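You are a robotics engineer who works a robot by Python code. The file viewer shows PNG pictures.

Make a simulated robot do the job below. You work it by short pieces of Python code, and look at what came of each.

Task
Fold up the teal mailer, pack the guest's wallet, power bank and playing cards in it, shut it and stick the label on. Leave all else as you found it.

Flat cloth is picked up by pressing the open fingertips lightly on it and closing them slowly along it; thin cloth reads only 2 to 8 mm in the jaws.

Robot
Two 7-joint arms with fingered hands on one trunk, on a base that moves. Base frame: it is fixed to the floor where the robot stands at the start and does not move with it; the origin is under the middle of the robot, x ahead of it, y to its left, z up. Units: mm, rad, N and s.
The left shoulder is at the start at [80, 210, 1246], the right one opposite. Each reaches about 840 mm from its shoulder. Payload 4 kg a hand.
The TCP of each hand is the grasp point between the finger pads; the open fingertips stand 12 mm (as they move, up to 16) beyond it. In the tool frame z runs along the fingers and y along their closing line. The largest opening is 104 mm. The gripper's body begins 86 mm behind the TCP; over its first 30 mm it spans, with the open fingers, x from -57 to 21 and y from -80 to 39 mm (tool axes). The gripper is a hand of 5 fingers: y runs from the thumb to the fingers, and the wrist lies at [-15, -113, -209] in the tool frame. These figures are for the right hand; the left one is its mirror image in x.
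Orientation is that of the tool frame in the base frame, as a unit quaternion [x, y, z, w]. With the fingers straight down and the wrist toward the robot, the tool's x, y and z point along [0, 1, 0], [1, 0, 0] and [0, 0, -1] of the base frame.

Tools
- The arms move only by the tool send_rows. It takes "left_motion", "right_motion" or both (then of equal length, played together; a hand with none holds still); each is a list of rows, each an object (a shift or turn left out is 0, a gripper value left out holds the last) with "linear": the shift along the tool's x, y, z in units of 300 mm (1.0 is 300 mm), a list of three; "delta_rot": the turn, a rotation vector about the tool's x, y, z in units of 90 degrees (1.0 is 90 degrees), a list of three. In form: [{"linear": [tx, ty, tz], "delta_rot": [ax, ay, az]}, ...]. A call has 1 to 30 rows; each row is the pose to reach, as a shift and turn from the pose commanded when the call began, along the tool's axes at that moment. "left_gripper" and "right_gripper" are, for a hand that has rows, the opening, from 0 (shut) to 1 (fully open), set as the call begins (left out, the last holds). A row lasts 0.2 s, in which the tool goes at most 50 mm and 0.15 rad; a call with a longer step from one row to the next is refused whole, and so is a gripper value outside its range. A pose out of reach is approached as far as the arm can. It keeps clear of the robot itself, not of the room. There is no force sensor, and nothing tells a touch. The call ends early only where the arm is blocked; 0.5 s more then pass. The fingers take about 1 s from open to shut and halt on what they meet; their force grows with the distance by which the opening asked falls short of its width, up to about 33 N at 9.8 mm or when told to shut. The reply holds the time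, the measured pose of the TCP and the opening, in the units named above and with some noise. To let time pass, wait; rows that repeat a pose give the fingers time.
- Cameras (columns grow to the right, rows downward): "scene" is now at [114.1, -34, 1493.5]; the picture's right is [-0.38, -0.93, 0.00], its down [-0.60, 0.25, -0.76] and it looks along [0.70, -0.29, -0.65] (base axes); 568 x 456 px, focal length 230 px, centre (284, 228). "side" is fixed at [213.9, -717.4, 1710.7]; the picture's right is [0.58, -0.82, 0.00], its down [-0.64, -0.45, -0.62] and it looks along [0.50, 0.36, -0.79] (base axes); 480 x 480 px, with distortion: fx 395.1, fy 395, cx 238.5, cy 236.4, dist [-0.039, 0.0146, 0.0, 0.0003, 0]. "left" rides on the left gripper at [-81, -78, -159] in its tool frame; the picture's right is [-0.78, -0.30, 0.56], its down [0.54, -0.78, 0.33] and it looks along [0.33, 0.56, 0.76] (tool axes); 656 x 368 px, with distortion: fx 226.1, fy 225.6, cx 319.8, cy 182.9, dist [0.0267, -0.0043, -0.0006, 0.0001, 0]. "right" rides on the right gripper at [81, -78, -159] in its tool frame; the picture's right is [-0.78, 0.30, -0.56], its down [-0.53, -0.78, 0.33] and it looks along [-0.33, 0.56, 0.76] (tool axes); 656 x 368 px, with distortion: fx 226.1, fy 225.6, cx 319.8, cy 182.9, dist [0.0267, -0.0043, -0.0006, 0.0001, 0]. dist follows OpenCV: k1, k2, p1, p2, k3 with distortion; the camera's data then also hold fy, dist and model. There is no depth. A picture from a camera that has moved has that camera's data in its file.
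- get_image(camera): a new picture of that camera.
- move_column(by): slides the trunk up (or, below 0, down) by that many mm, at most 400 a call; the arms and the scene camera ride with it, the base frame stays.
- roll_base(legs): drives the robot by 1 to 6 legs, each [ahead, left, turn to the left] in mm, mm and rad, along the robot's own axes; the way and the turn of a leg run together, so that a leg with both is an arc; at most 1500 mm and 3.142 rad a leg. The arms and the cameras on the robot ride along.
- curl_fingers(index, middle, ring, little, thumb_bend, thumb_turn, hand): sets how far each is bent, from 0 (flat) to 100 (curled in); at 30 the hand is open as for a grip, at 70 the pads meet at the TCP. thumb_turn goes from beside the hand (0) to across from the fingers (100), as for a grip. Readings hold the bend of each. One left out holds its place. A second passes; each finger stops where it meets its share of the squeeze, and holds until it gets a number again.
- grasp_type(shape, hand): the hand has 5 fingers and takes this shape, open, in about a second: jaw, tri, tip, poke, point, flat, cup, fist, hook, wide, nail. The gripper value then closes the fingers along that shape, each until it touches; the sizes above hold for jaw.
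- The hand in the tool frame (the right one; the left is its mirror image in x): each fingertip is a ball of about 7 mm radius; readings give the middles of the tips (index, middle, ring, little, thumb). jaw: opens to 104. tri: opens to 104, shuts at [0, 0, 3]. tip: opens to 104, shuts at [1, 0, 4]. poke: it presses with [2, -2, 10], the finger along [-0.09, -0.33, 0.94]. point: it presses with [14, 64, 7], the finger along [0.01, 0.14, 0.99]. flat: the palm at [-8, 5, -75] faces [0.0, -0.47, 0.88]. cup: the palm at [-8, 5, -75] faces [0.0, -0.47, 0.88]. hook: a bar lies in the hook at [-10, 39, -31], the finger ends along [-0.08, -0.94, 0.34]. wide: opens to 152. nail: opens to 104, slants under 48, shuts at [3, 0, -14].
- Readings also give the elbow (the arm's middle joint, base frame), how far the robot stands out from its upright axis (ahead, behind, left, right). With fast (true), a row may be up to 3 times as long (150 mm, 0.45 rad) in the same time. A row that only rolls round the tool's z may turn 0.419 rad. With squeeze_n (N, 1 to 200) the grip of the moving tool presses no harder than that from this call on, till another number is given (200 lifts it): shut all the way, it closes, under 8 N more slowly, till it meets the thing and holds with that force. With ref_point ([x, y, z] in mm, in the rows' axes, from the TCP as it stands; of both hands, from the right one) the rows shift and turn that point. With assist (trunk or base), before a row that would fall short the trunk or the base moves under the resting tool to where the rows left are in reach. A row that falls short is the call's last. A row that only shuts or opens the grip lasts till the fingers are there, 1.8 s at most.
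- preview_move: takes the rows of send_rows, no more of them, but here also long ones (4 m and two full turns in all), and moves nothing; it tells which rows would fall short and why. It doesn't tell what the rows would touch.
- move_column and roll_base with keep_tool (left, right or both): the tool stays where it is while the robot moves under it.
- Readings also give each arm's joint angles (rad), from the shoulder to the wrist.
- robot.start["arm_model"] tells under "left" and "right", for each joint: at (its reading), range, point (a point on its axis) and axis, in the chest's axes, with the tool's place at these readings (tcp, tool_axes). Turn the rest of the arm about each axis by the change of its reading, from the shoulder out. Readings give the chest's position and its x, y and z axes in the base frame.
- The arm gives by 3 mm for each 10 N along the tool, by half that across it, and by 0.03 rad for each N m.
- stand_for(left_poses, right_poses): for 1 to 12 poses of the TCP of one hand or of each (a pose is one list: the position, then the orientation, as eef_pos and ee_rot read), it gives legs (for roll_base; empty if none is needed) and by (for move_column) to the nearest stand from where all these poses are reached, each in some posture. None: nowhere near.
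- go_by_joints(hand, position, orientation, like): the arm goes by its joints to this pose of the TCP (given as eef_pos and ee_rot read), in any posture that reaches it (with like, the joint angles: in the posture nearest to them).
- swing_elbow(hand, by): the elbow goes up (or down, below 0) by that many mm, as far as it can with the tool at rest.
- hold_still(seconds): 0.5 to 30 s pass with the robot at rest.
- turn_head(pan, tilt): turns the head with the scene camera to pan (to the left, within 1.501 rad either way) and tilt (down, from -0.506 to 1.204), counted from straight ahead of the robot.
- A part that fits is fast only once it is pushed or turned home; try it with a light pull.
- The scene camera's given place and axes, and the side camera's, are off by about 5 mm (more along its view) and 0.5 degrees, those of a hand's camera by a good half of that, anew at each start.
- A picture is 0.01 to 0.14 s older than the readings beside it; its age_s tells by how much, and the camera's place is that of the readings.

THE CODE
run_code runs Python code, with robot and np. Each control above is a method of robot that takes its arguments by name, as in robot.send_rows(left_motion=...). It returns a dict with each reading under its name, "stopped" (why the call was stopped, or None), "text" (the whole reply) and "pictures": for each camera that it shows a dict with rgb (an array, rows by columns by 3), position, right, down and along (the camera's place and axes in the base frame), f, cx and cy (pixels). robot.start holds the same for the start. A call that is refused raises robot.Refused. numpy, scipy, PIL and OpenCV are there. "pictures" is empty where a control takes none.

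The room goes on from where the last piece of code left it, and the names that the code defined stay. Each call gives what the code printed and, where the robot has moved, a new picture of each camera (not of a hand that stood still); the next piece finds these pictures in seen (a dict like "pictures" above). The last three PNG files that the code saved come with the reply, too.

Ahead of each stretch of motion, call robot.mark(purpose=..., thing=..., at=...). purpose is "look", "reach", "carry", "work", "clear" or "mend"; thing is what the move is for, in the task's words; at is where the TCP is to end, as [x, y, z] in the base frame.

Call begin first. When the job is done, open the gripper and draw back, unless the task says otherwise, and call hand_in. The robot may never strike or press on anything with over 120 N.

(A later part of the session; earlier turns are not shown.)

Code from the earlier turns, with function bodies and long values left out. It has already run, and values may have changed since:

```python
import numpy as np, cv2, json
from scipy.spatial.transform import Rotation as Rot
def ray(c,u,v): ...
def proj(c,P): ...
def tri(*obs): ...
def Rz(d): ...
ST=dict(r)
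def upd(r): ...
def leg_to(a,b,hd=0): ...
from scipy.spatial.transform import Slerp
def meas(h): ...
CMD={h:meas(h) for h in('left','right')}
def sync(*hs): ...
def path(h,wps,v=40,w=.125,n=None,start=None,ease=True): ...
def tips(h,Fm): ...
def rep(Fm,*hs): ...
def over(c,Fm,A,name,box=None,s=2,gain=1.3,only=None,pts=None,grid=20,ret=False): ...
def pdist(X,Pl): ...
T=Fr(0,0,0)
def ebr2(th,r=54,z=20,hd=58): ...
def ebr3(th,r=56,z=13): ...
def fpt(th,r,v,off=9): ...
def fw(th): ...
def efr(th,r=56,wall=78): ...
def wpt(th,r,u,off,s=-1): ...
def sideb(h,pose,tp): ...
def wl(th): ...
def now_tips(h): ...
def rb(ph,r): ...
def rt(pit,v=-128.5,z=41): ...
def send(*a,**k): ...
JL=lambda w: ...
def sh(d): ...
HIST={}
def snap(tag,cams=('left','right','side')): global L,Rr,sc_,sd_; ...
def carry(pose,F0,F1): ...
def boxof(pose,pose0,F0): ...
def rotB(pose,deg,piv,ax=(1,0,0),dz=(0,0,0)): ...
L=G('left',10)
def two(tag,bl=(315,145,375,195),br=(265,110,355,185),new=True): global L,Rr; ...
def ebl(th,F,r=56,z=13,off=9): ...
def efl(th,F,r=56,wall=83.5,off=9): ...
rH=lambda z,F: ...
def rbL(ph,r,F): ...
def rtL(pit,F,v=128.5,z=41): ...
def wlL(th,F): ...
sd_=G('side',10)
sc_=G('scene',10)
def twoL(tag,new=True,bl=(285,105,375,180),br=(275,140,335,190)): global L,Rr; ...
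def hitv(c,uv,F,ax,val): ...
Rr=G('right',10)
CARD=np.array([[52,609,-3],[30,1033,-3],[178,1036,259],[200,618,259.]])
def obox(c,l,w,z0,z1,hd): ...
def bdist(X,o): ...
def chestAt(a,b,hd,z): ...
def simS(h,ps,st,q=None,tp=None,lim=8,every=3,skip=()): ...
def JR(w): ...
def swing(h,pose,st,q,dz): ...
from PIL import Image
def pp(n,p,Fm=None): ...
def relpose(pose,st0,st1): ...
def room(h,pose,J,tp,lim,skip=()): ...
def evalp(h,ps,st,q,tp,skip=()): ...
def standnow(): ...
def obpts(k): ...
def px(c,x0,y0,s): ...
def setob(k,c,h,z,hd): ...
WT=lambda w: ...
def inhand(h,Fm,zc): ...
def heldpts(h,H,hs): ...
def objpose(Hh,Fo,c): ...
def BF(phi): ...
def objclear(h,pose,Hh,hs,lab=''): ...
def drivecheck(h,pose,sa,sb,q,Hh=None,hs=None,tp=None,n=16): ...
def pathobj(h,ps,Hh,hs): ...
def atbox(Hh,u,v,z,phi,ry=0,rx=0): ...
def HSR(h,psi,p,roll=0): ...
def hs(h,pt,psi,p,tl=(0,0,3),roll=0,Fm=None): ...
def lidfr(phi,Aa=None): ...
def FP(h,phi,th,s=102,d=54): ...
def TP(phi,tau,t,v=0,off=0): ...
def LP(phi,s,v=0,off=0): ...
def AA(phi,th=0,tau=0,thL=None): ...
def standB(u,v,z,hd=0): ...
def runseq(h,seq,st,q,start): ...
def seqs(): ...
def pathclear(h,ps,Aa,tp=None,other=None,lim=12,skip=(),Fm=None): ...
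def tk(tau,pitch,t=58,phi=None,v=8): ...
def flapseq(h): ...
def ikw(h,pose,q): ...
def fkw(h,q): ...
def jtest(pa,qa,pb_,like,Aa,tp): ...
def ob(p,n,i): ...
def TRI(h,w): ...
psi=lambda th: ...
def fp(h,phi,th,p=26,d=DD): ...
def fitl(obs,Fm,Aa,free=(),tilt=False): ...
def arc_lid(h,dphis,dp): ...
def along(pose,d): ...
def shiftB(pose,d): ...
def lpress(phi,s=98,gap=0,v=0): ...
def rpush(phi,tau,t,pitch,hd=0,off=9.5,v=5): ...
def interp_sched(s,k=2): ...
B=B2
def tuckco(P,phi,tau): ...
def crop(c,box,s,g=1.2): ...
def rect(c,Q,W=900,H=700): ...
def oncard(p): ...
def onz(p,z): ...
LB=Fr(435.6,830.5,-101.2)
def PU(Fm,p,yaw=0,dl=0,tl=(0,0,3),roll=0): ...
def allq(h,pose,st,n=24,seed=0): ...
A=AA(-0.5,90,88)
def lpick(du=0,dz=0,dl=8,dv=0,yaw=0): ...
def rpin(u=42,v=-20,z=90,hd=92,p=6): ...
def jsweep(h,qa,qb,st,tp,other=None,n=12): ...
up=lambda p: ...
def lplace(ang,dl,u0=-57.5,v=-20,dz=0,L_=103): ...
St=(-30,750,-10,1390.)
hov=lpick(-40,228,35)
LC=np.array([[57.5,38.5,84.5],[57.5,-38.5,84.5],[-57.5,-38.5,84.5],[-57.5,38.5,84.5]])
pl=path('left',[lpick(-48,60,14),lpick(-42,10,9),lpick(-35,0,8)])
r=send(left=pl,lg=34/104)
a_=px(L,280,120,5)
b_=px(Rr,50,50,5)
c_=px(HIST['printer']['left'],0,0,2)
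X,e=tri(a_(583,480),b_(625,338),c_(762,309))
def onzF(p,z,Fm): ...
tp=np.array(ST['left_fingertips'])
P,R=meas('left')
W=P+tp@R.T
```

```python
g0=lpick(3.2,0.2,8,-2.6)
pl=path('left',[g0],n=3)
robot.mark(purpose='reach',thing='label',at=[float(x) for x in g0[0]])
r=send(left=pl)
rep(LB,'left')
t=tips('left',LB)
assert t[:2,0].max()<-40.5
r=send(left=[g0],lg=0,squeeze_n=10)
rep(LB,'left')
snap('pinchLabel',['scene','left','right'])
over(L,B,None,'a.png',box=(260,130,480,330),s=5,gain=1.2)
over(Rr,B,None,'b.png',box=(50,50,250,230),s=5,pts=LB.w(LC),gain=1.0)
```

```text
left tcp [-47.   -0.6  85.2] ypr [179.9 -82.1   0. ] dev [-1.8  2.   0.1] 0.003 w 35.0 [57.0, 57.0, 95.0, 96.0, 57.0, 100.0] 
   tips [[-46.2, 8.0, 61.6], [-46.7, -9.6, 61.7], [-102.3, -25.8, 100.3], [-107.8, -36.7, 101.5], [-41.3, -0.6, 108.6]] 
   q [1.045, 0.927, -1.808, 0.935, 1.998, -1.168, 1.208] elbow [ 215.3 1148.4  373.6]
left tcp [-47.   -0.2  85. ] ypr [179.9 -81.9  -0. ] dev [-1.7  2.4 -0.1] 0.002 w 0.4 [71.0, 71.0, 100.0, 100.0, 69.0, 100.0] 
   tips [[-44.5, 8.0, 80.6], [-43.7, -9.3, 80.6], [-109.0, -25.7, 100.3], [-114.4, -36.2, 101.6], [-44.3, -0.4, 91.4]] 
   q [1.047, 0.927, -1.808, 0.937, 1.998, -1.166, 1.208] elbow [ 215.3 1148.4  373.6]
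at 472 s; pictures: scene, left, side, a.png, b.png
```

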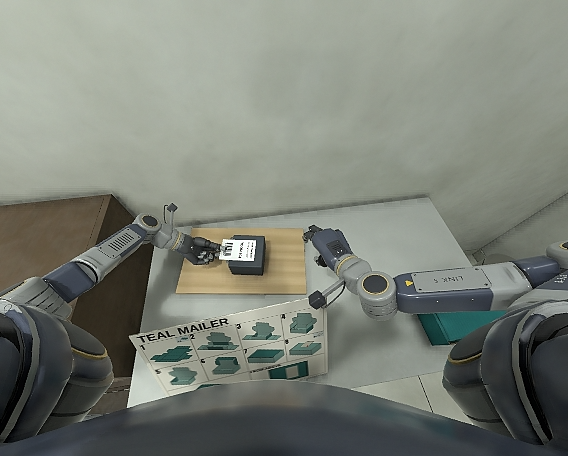

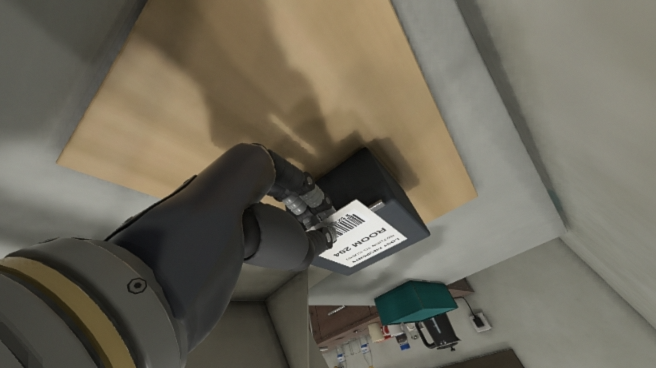

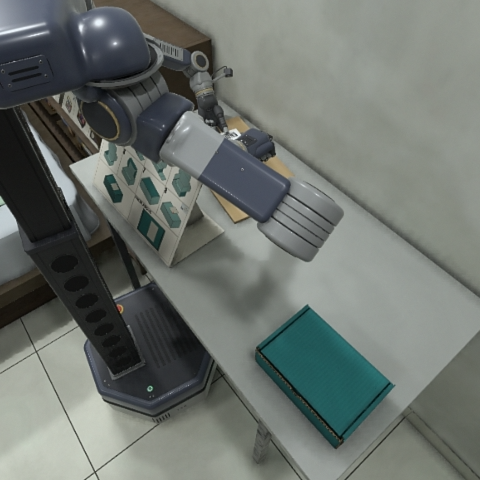

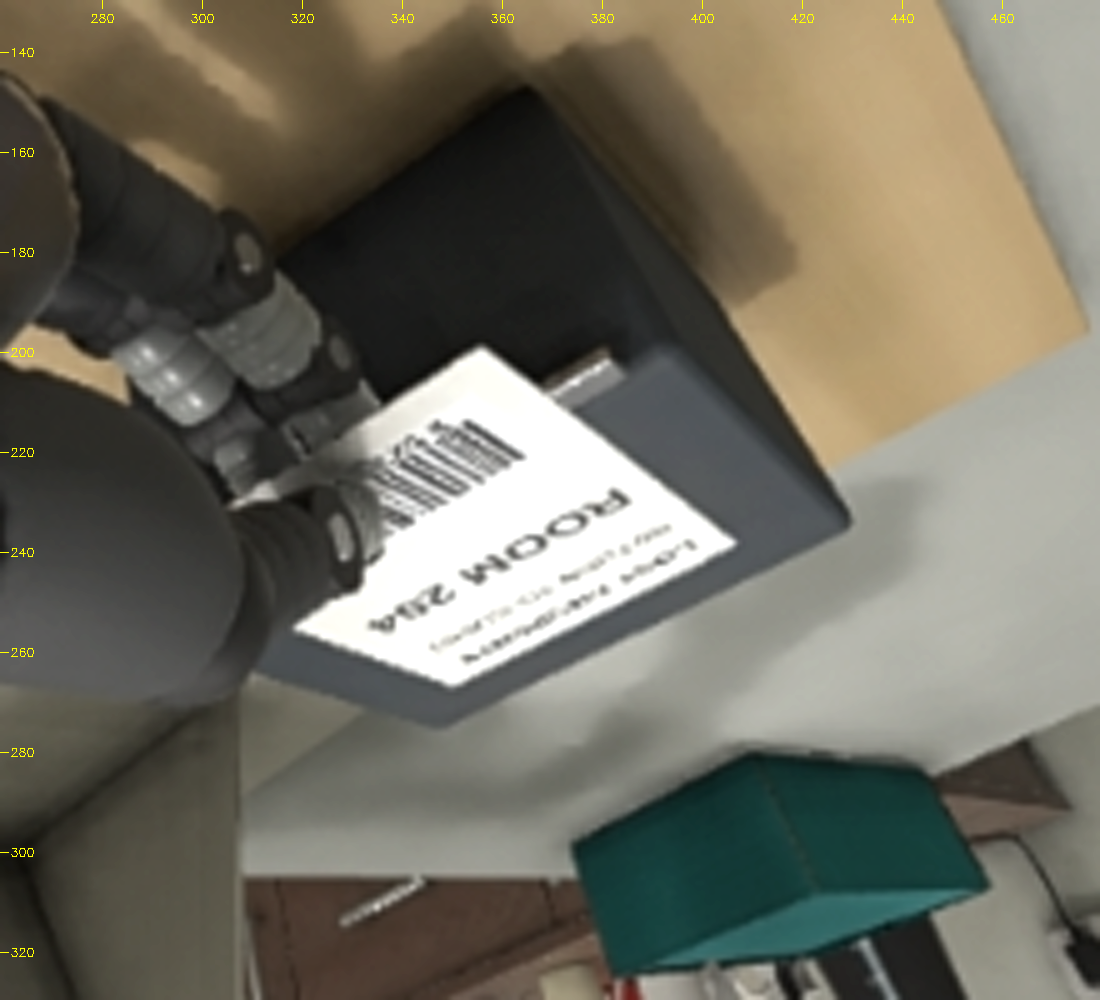

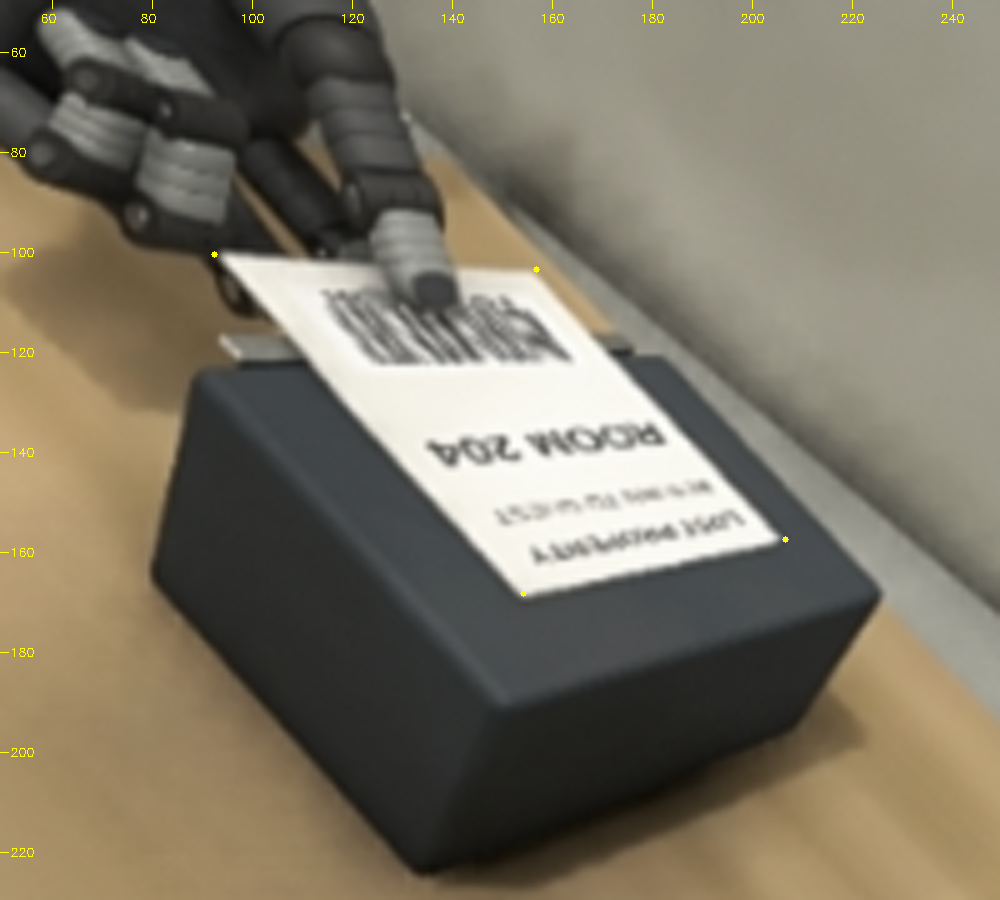

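```python
pl=path('left',[lpick(3.2+3,10,14,-2.6),lpick(3.2+10,30,24,-2.6)],n=5)
robot.mark(purpose='work',thing='peel the label off the printer',at=[float(x) for x in pl[-1][0]])
r=send(left=pl)
rep(LB,'left')
snap('peel1',['scene','left','right'])
over(L,B,None,'a.png',box=(260,130,480,330),s=5,gain=1.0)
over(Rr,B,None,'b.png',box=(50,30,250,230),s=5,pts=LB.w(LC),gain=1.0)
```

```text
left tcp [-37.7  -3.1 115.3] ypr [179.9 -66.    0.1] dev [-2.6 -0.5 -0.4] 0.003 w 0.2 [71.0, 71.0, 100.0, 100.0, 69.0, 100.0] 
   tips [[-36.9, 5.1, 109.1], [-36.5, -13.5, 111.4], [-95.5, -27.7, 146.9], [-100.8, -39.9, 148.4], [-33.3, -3.3, 120.7]] 
   q [1.054, 1.136, -1.951, 1.304, 1.775, -0.998, 1.667] elbow [ 233.4 1179.   429.2]
at 473 s; pictures: scene, left, side, a.png, b.png
```

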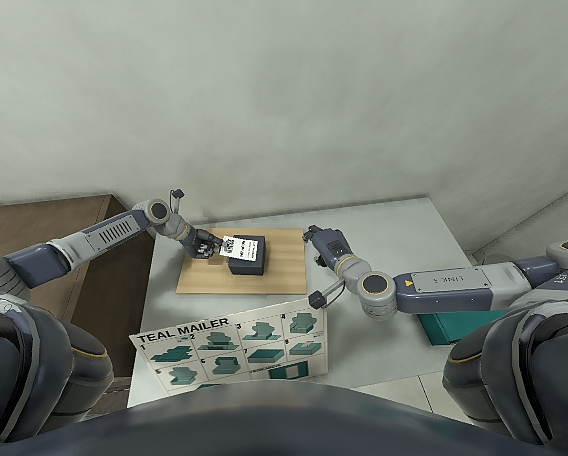

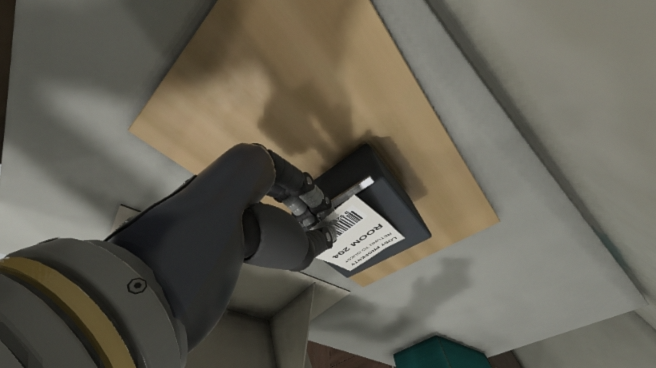

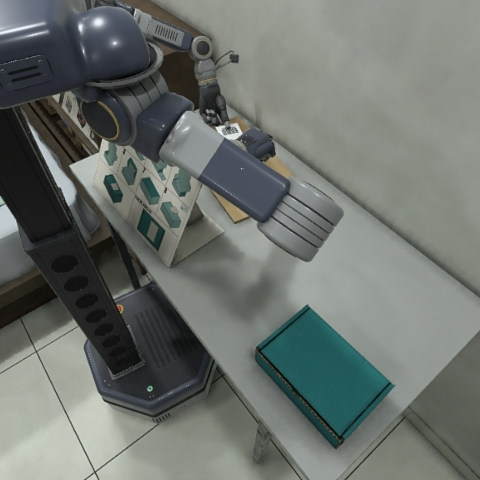

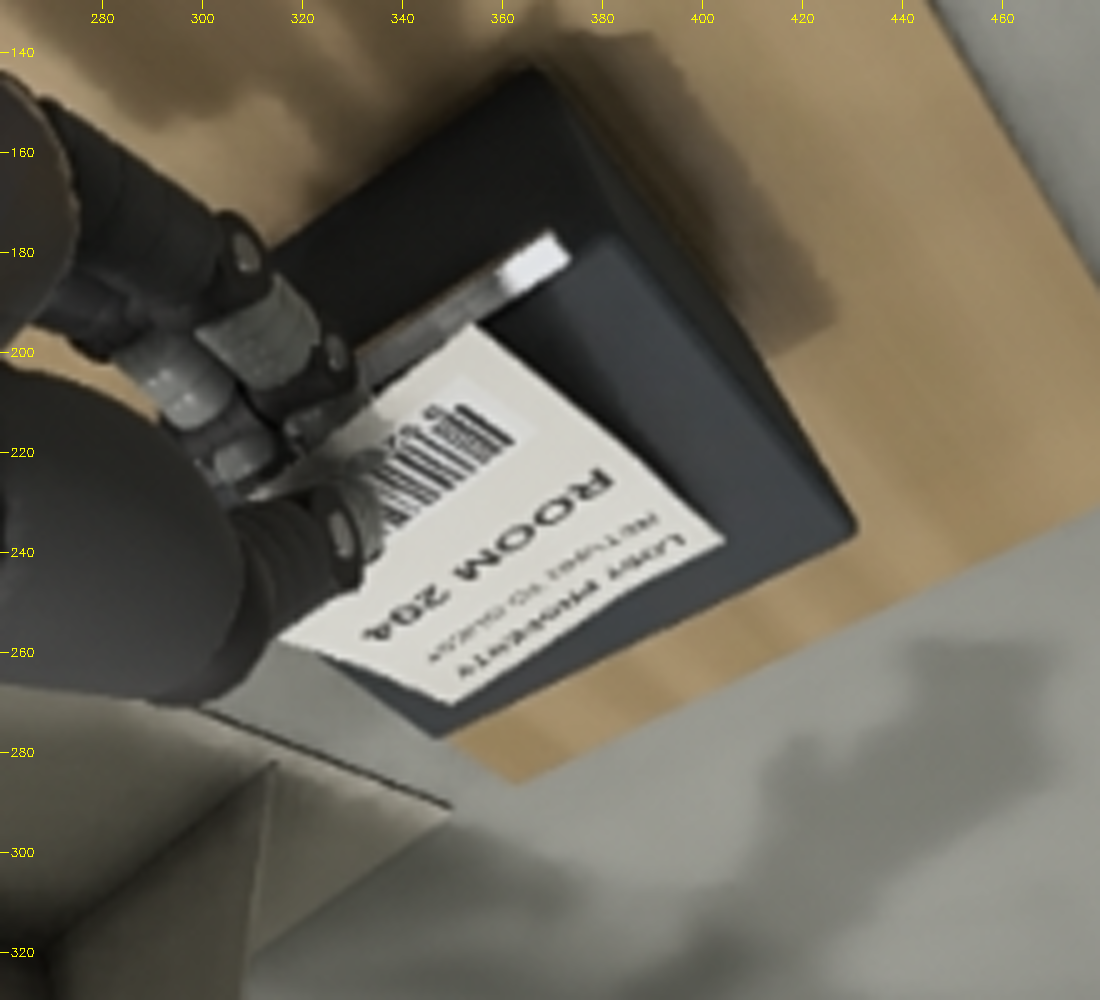

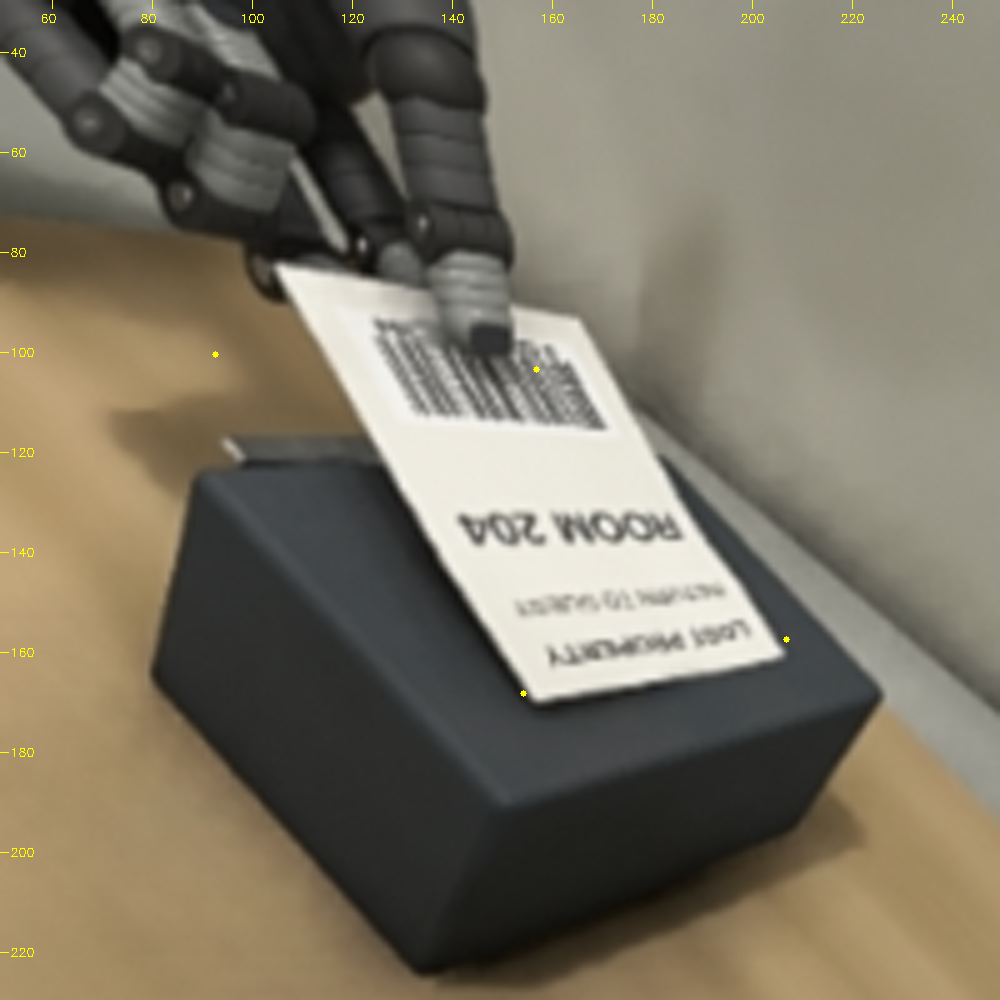

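```python
hov2=lpick(5,225,32,0)
pl=path('left',[lpick(22,52,30,-2.6),lpick(30,80,34,-2.6),lpick(22,140,33,-1),hov2],v=22)
print(len(pl));simS('left',pl,None,tp=TRI('left',0),skip=('box','label'),every=4)
pl=path('left',[lpick(22,52,30,-2.6),lpick(30,80,34,-2.6)],n=5,ease=False)+path('left',[lpick(22,140,33,-1),hov2],start=lpick(30,80,34,-2.6),v=34)
robot.mark(purpose='carry',thing='label',at=[float(x) for x in pl[-1][0]])
r=send(left=pl)
rep(LB,'left')
snap('labelUp',['scene','left','right','side'])
over(L,B,None,'a.png',box=(260,130,480,330),s=5,gain=1.0)
over(sc_,B,None,'b.png',box=(130,160,330,300),s=5,gain=1.0)
```

```text
11
0 e0 [1.03, 1.18, -1.96, 1.36, 1.73, -0.98, 1.77] el [ 243. 1178.  443.] wr [451. 997. 321.] {}
4 e0 [0.99, 1.41, -1.9, 1.58, 1.71, -1.07, 2.05] el [ 261. 1184.  507.] wr [445. 966. 414.] {}
8 e0 [1.05, 1.55, -1.76, 1.64, 1.86, -1.21, 2.03] el [ 248. 1198.  546.] wr [450. 983. 491.] {}
10 e0 [1.08, 1.59, -1.71, 1.64, 1.91, -1.26, 2.02] el [ 242. 1202.  559.] wr [452. 991. 518.] {}
left tcp [-44.    2.3 310.5] ypr [179.9 -57.9   0.2] dev [-1.   2.3 -0.6] 0.004 w 0.2 [71.0, 71.0, 100.0, 100.0, 69.0, 100.0] 
   tips [[-44.1, 10.5, 304.3], [-43.4, -8.1, 306.5], [-96.9, -22.3, 349.9], [-102.0, -34.5, 352.2], [-38.7, 0.6, 315.5]] 
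   q [1.084, 1.599, -1.71, 1.642, 1.922, -1.262, 2.012] elbow [ 241.1 1204.3  562.4]
at 476 s; pictures: scene, left, side, a.png, b.png
```

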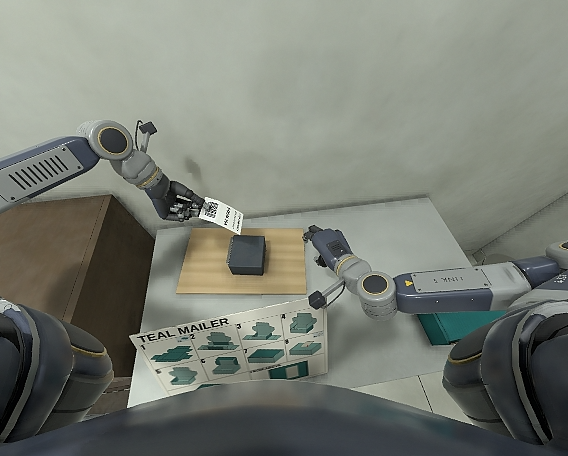

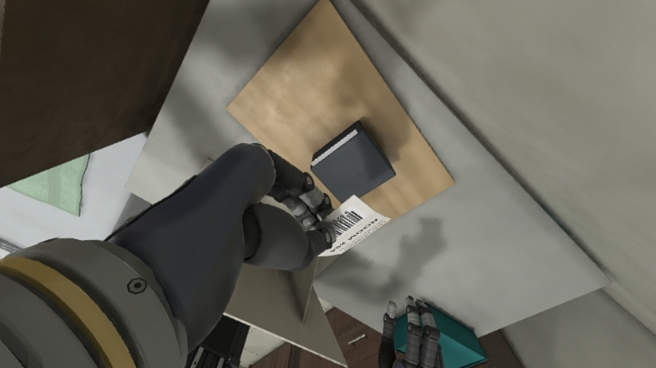

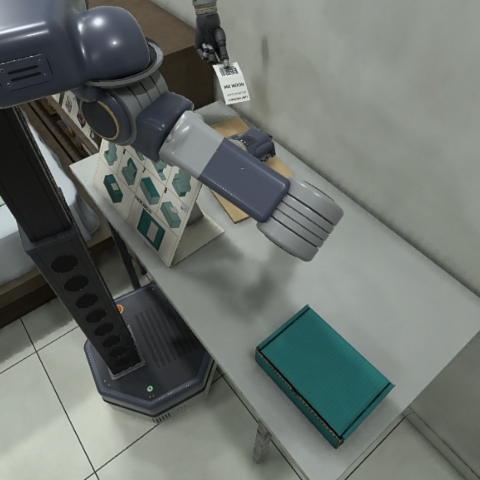

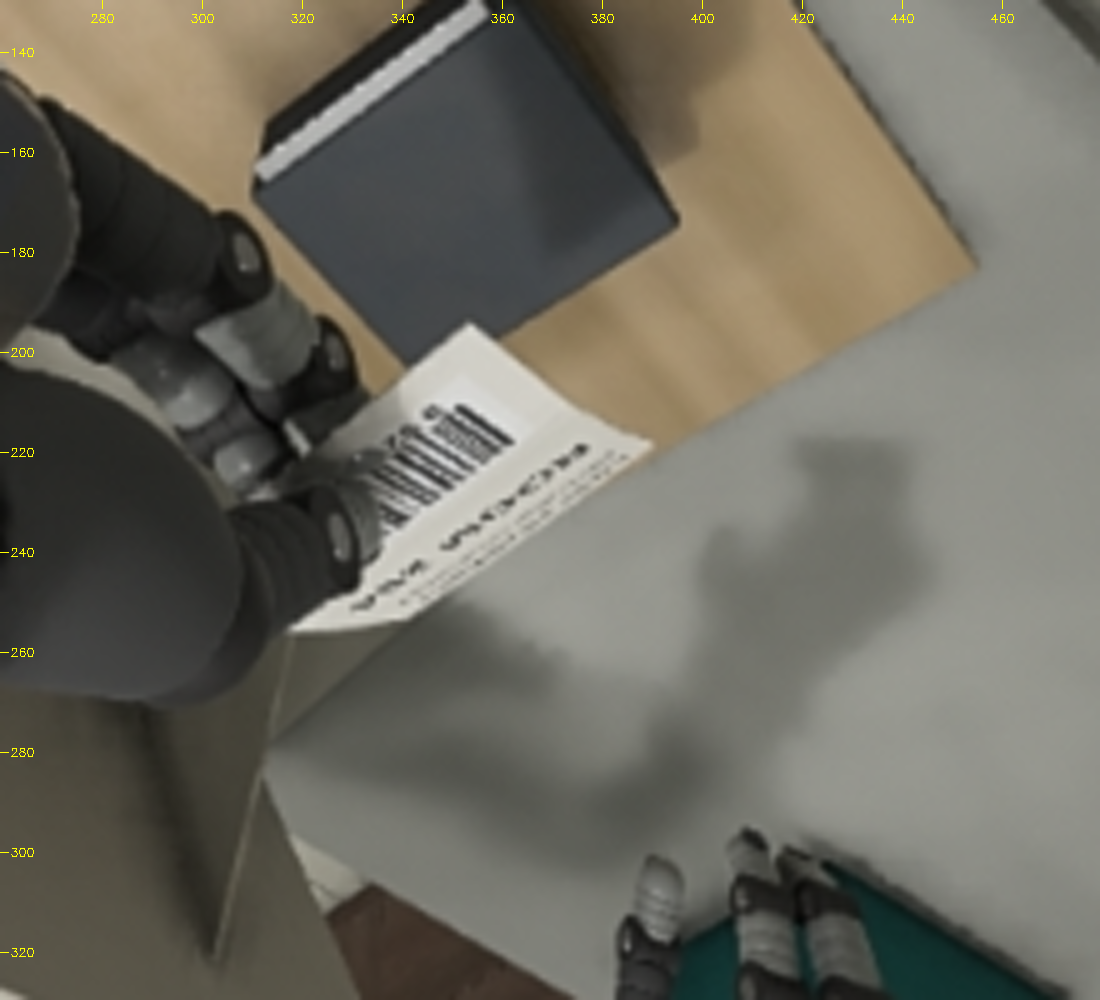

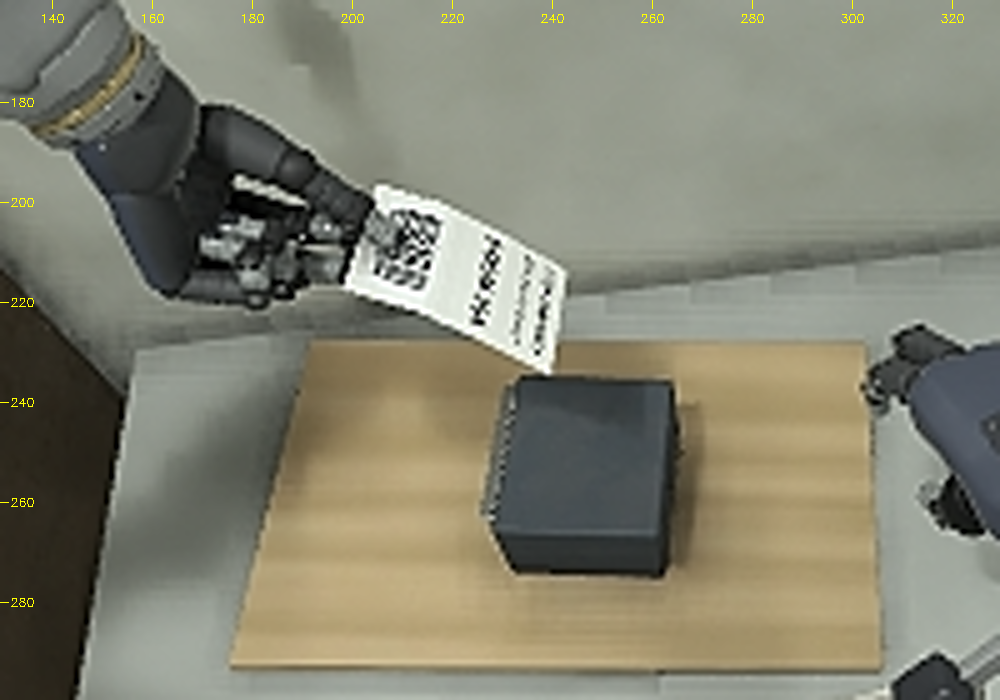

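```python
Image.fromarray(crop(sd_,(190,40,270,120),10,1.0)).save('a.png')
a_=px(L,260,130,5);b_=px(sc_,130,160,5)
P,R=meas('left')
for nm,o in(('near+v',(a_(470,323),b_(376,184))),('far+v',(a_(654,442),b_(567,270))),('far-v',(a_(408,619),b_(550,373))),('kink+v',(a_(575,405),b_(440,197)))):
    X,e=tri(*o);print(nm,LB.l(X).round(1),'tool',((X-P)@R).round(1),e)
```

```text
near+v [-54.9  38.1 310. ] tool [-35.8   6.1  -9.1] [0.7, 0.7]
far+v [ 36.   34.2 243.5] tool [-32.2  14.2 103.3] [0.2, 0.2]
far-v [ 38.9 -40.3 253.9] tool [ 42.2   4.  100.5] [0.1, 0.1]
kink+v [-24.2  39.6 299.1] tool [-37.4  -0.9  22.7] [0.5, 0.5]
at 476 s; pictures: a.png
```

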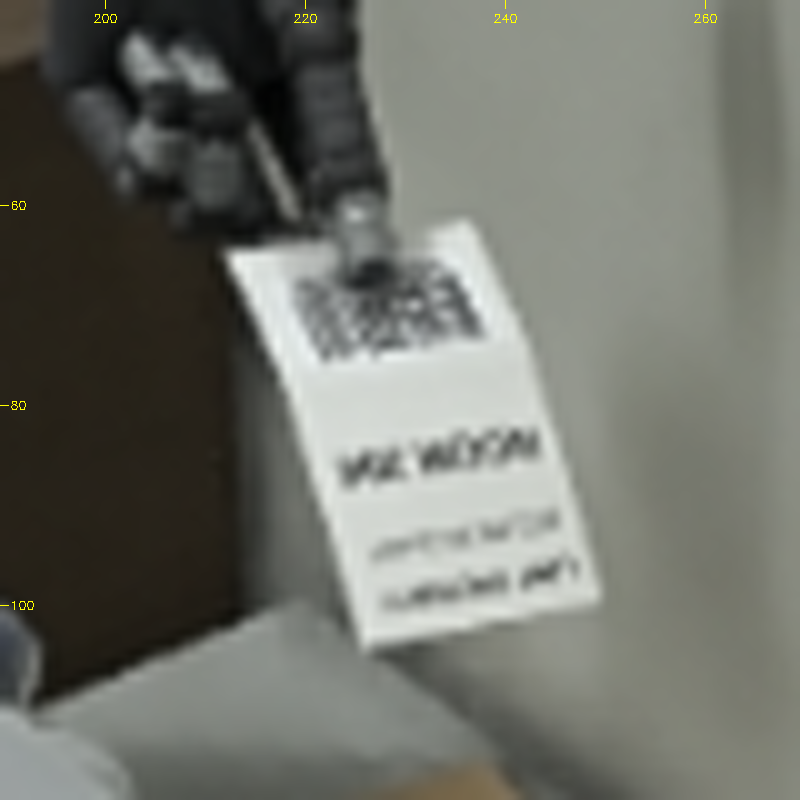

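```python
LT=np.array([[-35.8,6.1,-9.1],[-32.2,14.2,103.3],[42.2,4,100.5],[39,-4,-11]])
s0=standnow();Sm=(-205,470,-10,s0[3]);Sp=(-275,160,-10,s0[3])
qL=np.array(ST['left_joint angles']);qR=np.array(ST['right_joint angles'])
for sa_,sb_ in((s0,Sm),(Sm,Sp)):
    pL=relpose(meas('left'),s0,sa_);pR=relpose(meas('right'),s0,sa_)
    print(drivecheck('left',pL,sa_,sb_,qL,tp=TRI('left',0)),drivecheck('right',pR,sa_,sb_,qR,tp=TRI('right',42)))
    d=[]
    for t in np.linspace(0,1,20):
        pz=relpose(pL,sa_,tuple(np.array(sa_)*(1-t)+np.array(sb_)*t));d.append(pdist(T.l(pz[0]+LT@pz[1].T),CARD).min())
    print('label to card',min(d))
l1=leg_to(*Sm[:3]);d=Rz(10)@np.array([Sp[0]-Sm[0],Sp[1]-Sm[1],0]);l2=[float(d[0]),float(d[1]),0.]
print(l1,l2)
```

```text
{} {}
label to card 70.08187400398806
{} {}
label to card 75.33297604039156
[-118.38927947947299, -306.1442164501458, -0.01794208893937782] [-15.105607634106159, -317.4457758704696, 0.0]
at 476 s; pictures: none, as the robot has not moved
```

```python
robot.mark(purpose='carry',thing='label',at=[float(x) for x in relpose(meas('left'),s0,Sp)[0]])
r=upd(robot.roll_base(legs=[l1,l2]));sync();print(r['stopped'],standnow())
rep(B)
snap('backAtBox',['scene','side','left','right'])
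over(sd_,B,A,'a.png',box=(230,270,420,460),s=5,gain=1.3,only=['lid','oL','oR','F'])
over(L,B,A,'b.png',s=2,gain=1.2,only=['lid','oL','oR','F'])
over(Rr,B,A,'c.png',s=2,gain=1.3,only=['lid','oL','oR','F'])
```

```text
None (np.float64(-276.82625026839486), np.float64(160.263289072875), -10.51898007497852, np.float64(1391.9))
left tcp [ 61.7 104.6 309.5] ypr [ 75.1 -57.8   0.2] dev [0. 0. 0.] 0.000 w 0.2 [71.0, 71.0, 100.0, 100.0, 69.0, 100.0] 
   tips [[69.7, 102.6, 303.3], [51.5, 106.6, 305.5], [51.5, 161.9, 349.0], [41.0, 169.9, 351.3], [58.7, 99.8, 314.5]] 
   q [1.084, 1.599, -1.71, 1.642, 1.922, -1.26, 2.012] elbow [  9.9 601.1 562.9]
right tcp [ -65.2 -152.1  214.3] ypr [11.3 24.9  0.2] dev [0. 0. 0.] 0.000 w 41.0 [53.0, 54.0, 95.0, 96.0, 55.0, 100.0] 
   tips [[-40.2, -138.3, 222.2], [-36.9, -155.7, 222.2], [-89.4, -183.0, 261.6], [-90.0, -195.5, 266.0], [-90.3, -157.1, 199.7]] 
   q [1.004, 1.222, -2.447, 2.183, -0.518, -0.997, 1.761] elbow [-142.6 -333.2  465.1]
at 481 s; pictures: scene, right, left, side, a.png, b.png, c.png
```

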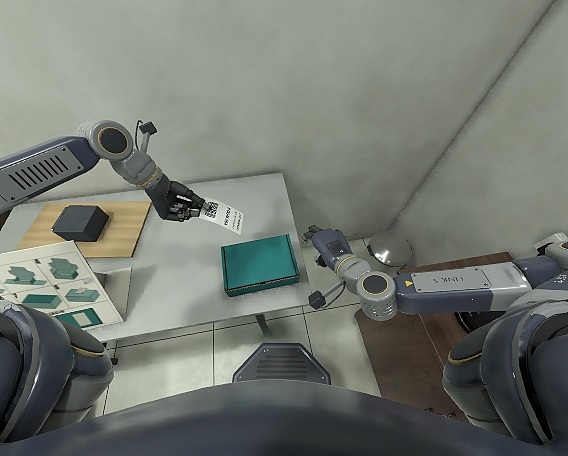

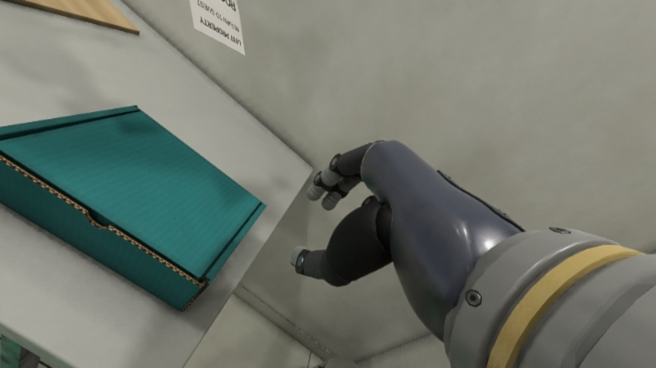

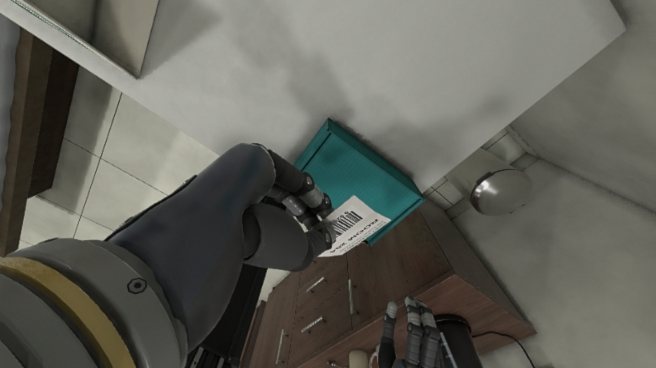

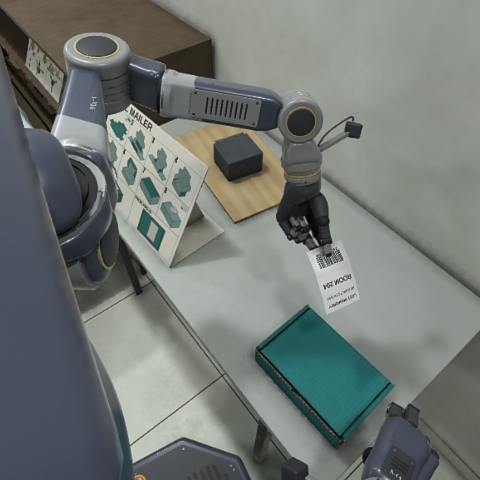

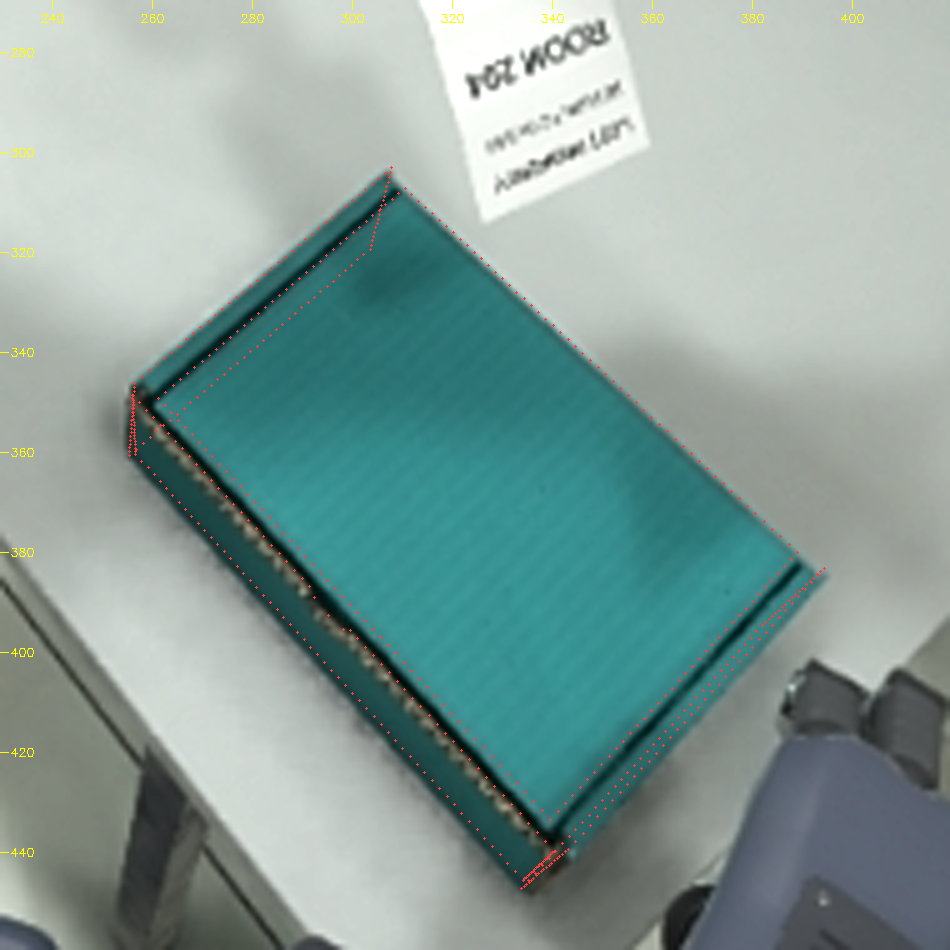

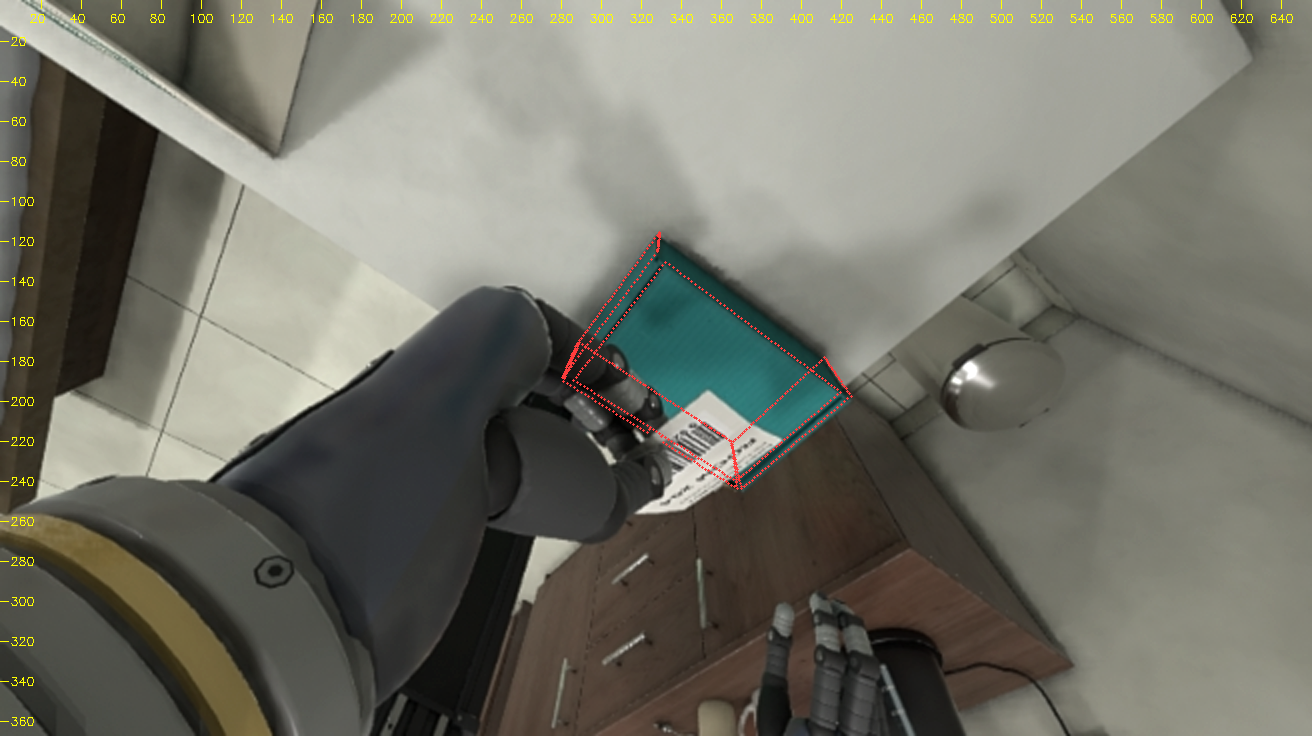

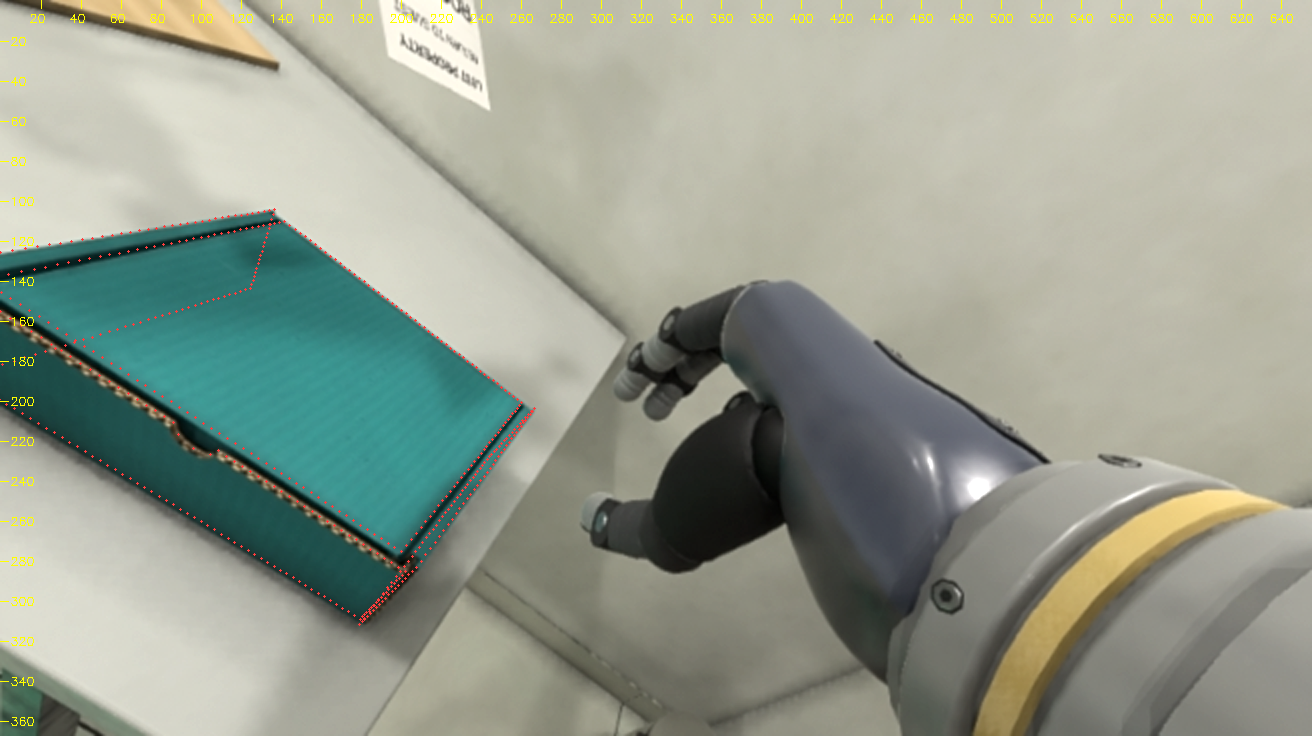

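```python
def labframe(LT):
    x=LT[2]-LT[1];x/=np.linalg.norm(x);m=(LT[1]+LT[2])/2;pin=np.array([m[0]*0+2,0,3.]);z=m-pin;z-=(z@x)*x;z/=np.linalg.norm(z);return np.c_[x,np.cross(z,x),z],m,pin
Rl,mfar,pin_=labframe(LT)
def lhang(p,dl):
    R=PU(B,[0,0,0],180,dl)[1]@Rl.T;return (B.w(p)-R@mfar,R)
h1=lhang([-56,-20,76+20],35)
print(B.l(h1[0]),B.l(h1[0]+LT@h1[1].T).round(1))
mid=(CMD['left'][0]*.45+h1[0]*.55+[0,0,12],Slerp([0,1],Rot.from_matrix([CMD['left'][1],h1[1]]))(.62).as_matrix())
pl=path('left',[mid,h1])
simS('left',pl,None,tp=TRI('left',0),skip=('box',))
FT60=(0,37,3.5)
rr=B.pose([-85,-48,135],10,24,tl=FT60)
pr=path('right',[rr],n=len(pl))
simS('right',pr,None,tp=TRI('right',60),skip=('box',),every=6)
print(pathclear('right',pr,A,TRI('right',60),other=(pl,TRI('left',0)),lim=20))
print(pathclear('left',pl,A,TRI('left',0),lim=20),min(B.l(p[0]+LT@p[1].T)[:,2].min() for p in pl))
print(min(np.linalg.norm((a[0]+LT@a[1].T)[:,None]-(b[0]+TRI('right',60)@b[1].T)[None],axis=2).min() for a,b in zip(pl,pr)))
```

```text
[ 27.9 -19.9 154.7] [[ 37.6 -55.9 158.9]
 [-56.  -57.6  96. ]
 [-56.   17.6  96. ]
 [ 36.9  19.6 158.3]]
0 e0 [1.05, 1.58, -1.71, 1.6, 1.92, -1.28, 1.94] el [ 17. 595. 556.] wr [225. 381. 513.] {}
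3 e0 [0.89, 1.49, -1.73, 1.44, 1.92, -1.35, 1.58] el [ 53. 562. 529.] wr [257. 347. 482.] {}
6 e0 [0.68, 1.4, -1.75, 1.25, 1.89, -1.4, 1.23] el [ 88. 513. 503.] wr [284. 294. 440.] {}
9 e0 [0.43, 1.3, -1.76, 1.0, 1.85, -1.42, 0.86] el [114. 444. 473.] wr [300. 224. 386.] {}
11 e0 [0.28, 1.24, -1.77, 0.84, 1.83, -1.42, 0.67] el [120. 401. 457.] wr [303. 186. 353.] {}
0 e0 [0.99, 1.19, -2.46, 2.17, -0.53, -1.01, 1.76] el [-140. -327.  454.] wr [-95. -48. 352.] {}
6 e4 [0.85, 0.93, -2.54, 2.05, -0.63, -1.21, 1.75] el [-119. -280.  384.] wr [-122.   10.  307.] {}
7 e5 [0.77, 0.92, -2.54, 2.02, -0.62, -1.27, 1.79] el [-103. -268.  381.] wr [-127.   21.  300.] {}
8 e6 [0.69, 0.9, -2.54, 1.99, -0.61, -1.32, 1.83] el [ -89. -254.  377.] wr [-132.   31.  292.] {}
9 e6 [0.61, 0.88, -2.54, 1.96, -0.6, -1.37, 1.87] el [ -76. -240.  372.] wr [-137.   41.  284.] {}
10 e5 [0.53, 0.87, -2.54, 1.92, -0.59, -1.42, 1.91] el [ -66. -225.  368.] wr [-143.   50.  275.] {}
11 e5 [0.5, 0.86, -2.54, 1.91, -0.58, -1.44, 1.93] el [ -62. -219.  366.] wr [-146.   54.  271.] {}
{}
{} 95.99999999999999
41.72572589326388
at 481 s; pictures: none, as the robot has not moved
```

```python
def rpin(u,v=-20,z=84,hd=18,p=13): return B.pose([u,v,z],hd,p,tl=FT60)
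rr=rpin(-72,-52,135)
pr=path('right',[rr],n=len(pl))
q_=simS('right',pr,None,tp=TRI('right',60),skip=('box',),every=4)
simS('right',path('right',[rpin(-42,z=105),rpin(-42)],start=rr),None,q_,tp=TRI('right',60),skip=('box',),every=4)
print(pathclear('right',pr,A,TRI('right',60),other=(pl,TRI('left',0)),lim=20))
print(min(np.linalg.norm((a[0]+LT@a[1].T)[:,None]-(b[0]+TRI('right',60)@b[1].T)[None],axis=2).min() for a,b in zip(pl,pr)))
```

```text
0 e0 [0.99, 1.21, -2.45, 2.17, -0.51, -1.0, 1.75] el [-138. -327.  458.] wr [-93. -49. 354.] {}
4 e0 [0.88, 1.11, -2.45, 2.12, -0.44, -1.05, 1.7] el [-114. -306.  431.] wr [-96. -21. 338.] {}
8 e0 [0.76, 1.02, -2.44, 2.05, -0.37, -1.09, 1.65] el [ -95. -281.  406.] wr [-98.   8. 320.] {}
11 e0 [0.69, 0.96, -2.42, 2.0, -0.33, -1.1, 1.62] el [ -86. -263.  390.] wr [-98.  26. 309.] {}
0 e0 [0.57, 0.88, -2.29, 1.85, -0.28, -1.06, 1.58] el [ -74. -235.  370.] wr [-73.  55. 290.] {}
1 e0 [0.56, 0.83, -2.31, 1.73, -0.35, -1.0, 1.63] el [ -78. -225.  357.] wr [-69.  59. 258.] {}
{}
33.3882376621947
at 481 s; pictures: none, as the robot has not moved
```

```python
robot.mark(purpose='carry',thing='label',at=[float(x) for x in h1[0]])
r=send(left=pl,right=pr,rg=60/104)
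rep(B)
snap('hang',['scene','side','left','right'])
P,R=meas('left');W=P+LT@R.T
TG=B.w(np.array([[56.5,-58,79],[-56.5,-58,76],[-56.5,18,76],[56.5,18,79]]))
over(sd_,B,None,'a.png',box=(240,290,410,460),s=6,gain=1.1,pts=W)
over(L,B,None,'b.png',box=(260,130,480,330),s=5,gain=1.1,pts=W)
over(Rr,B,None,'c.png',box=(140,80,400,300),s=4,gain=1.2,pts=W)
```

```text
left tcp [ 25.5 -19.9 154.1] ypr [ -2.1 -60.3  -7.7] dev [-2.4  0.  -0.6] 0.003 w 0.2 [71.0, 71.0, 100.0, 100.0, 69.0, 100.0] 
   tips [[25.0, -28.8, 149.1], [25.1, -10.1, 148.7], [80.9, 7.6, 187.6], [86.5, 19.8, 187.9], [20.4, -17.3, 159.1]] 
   q [0.288, 1.23, -1.751, 0.857, 1.803, -1.426, 0.684] elbow [116.9 402.6 455.9]
right tcp [-107.4  -62.6  129.7] ypr [18.  13.3 -0.1] dev [-0.4  0.8 -0.4] 0.005 w 59.4 [47.0, 47.0, 95.0, 96.0, 47.0, 100.0] 
   tips [[-75.6, -43.0, 134.2], [-69.5, -59.7, 134.3], [-118.3, -92.7, 182.1], [-116.5, -104.8, 187.1], [-142.0, -73.4, 118.2]] 
   q [0.703, 0.951, -2.429, 1.998, -0.351, -1.105, 1.616] elbow [ -90.  -263.1  387.8]
at 483 s; pictures: scene, right, left, side, a.png, b.png, c.png
```

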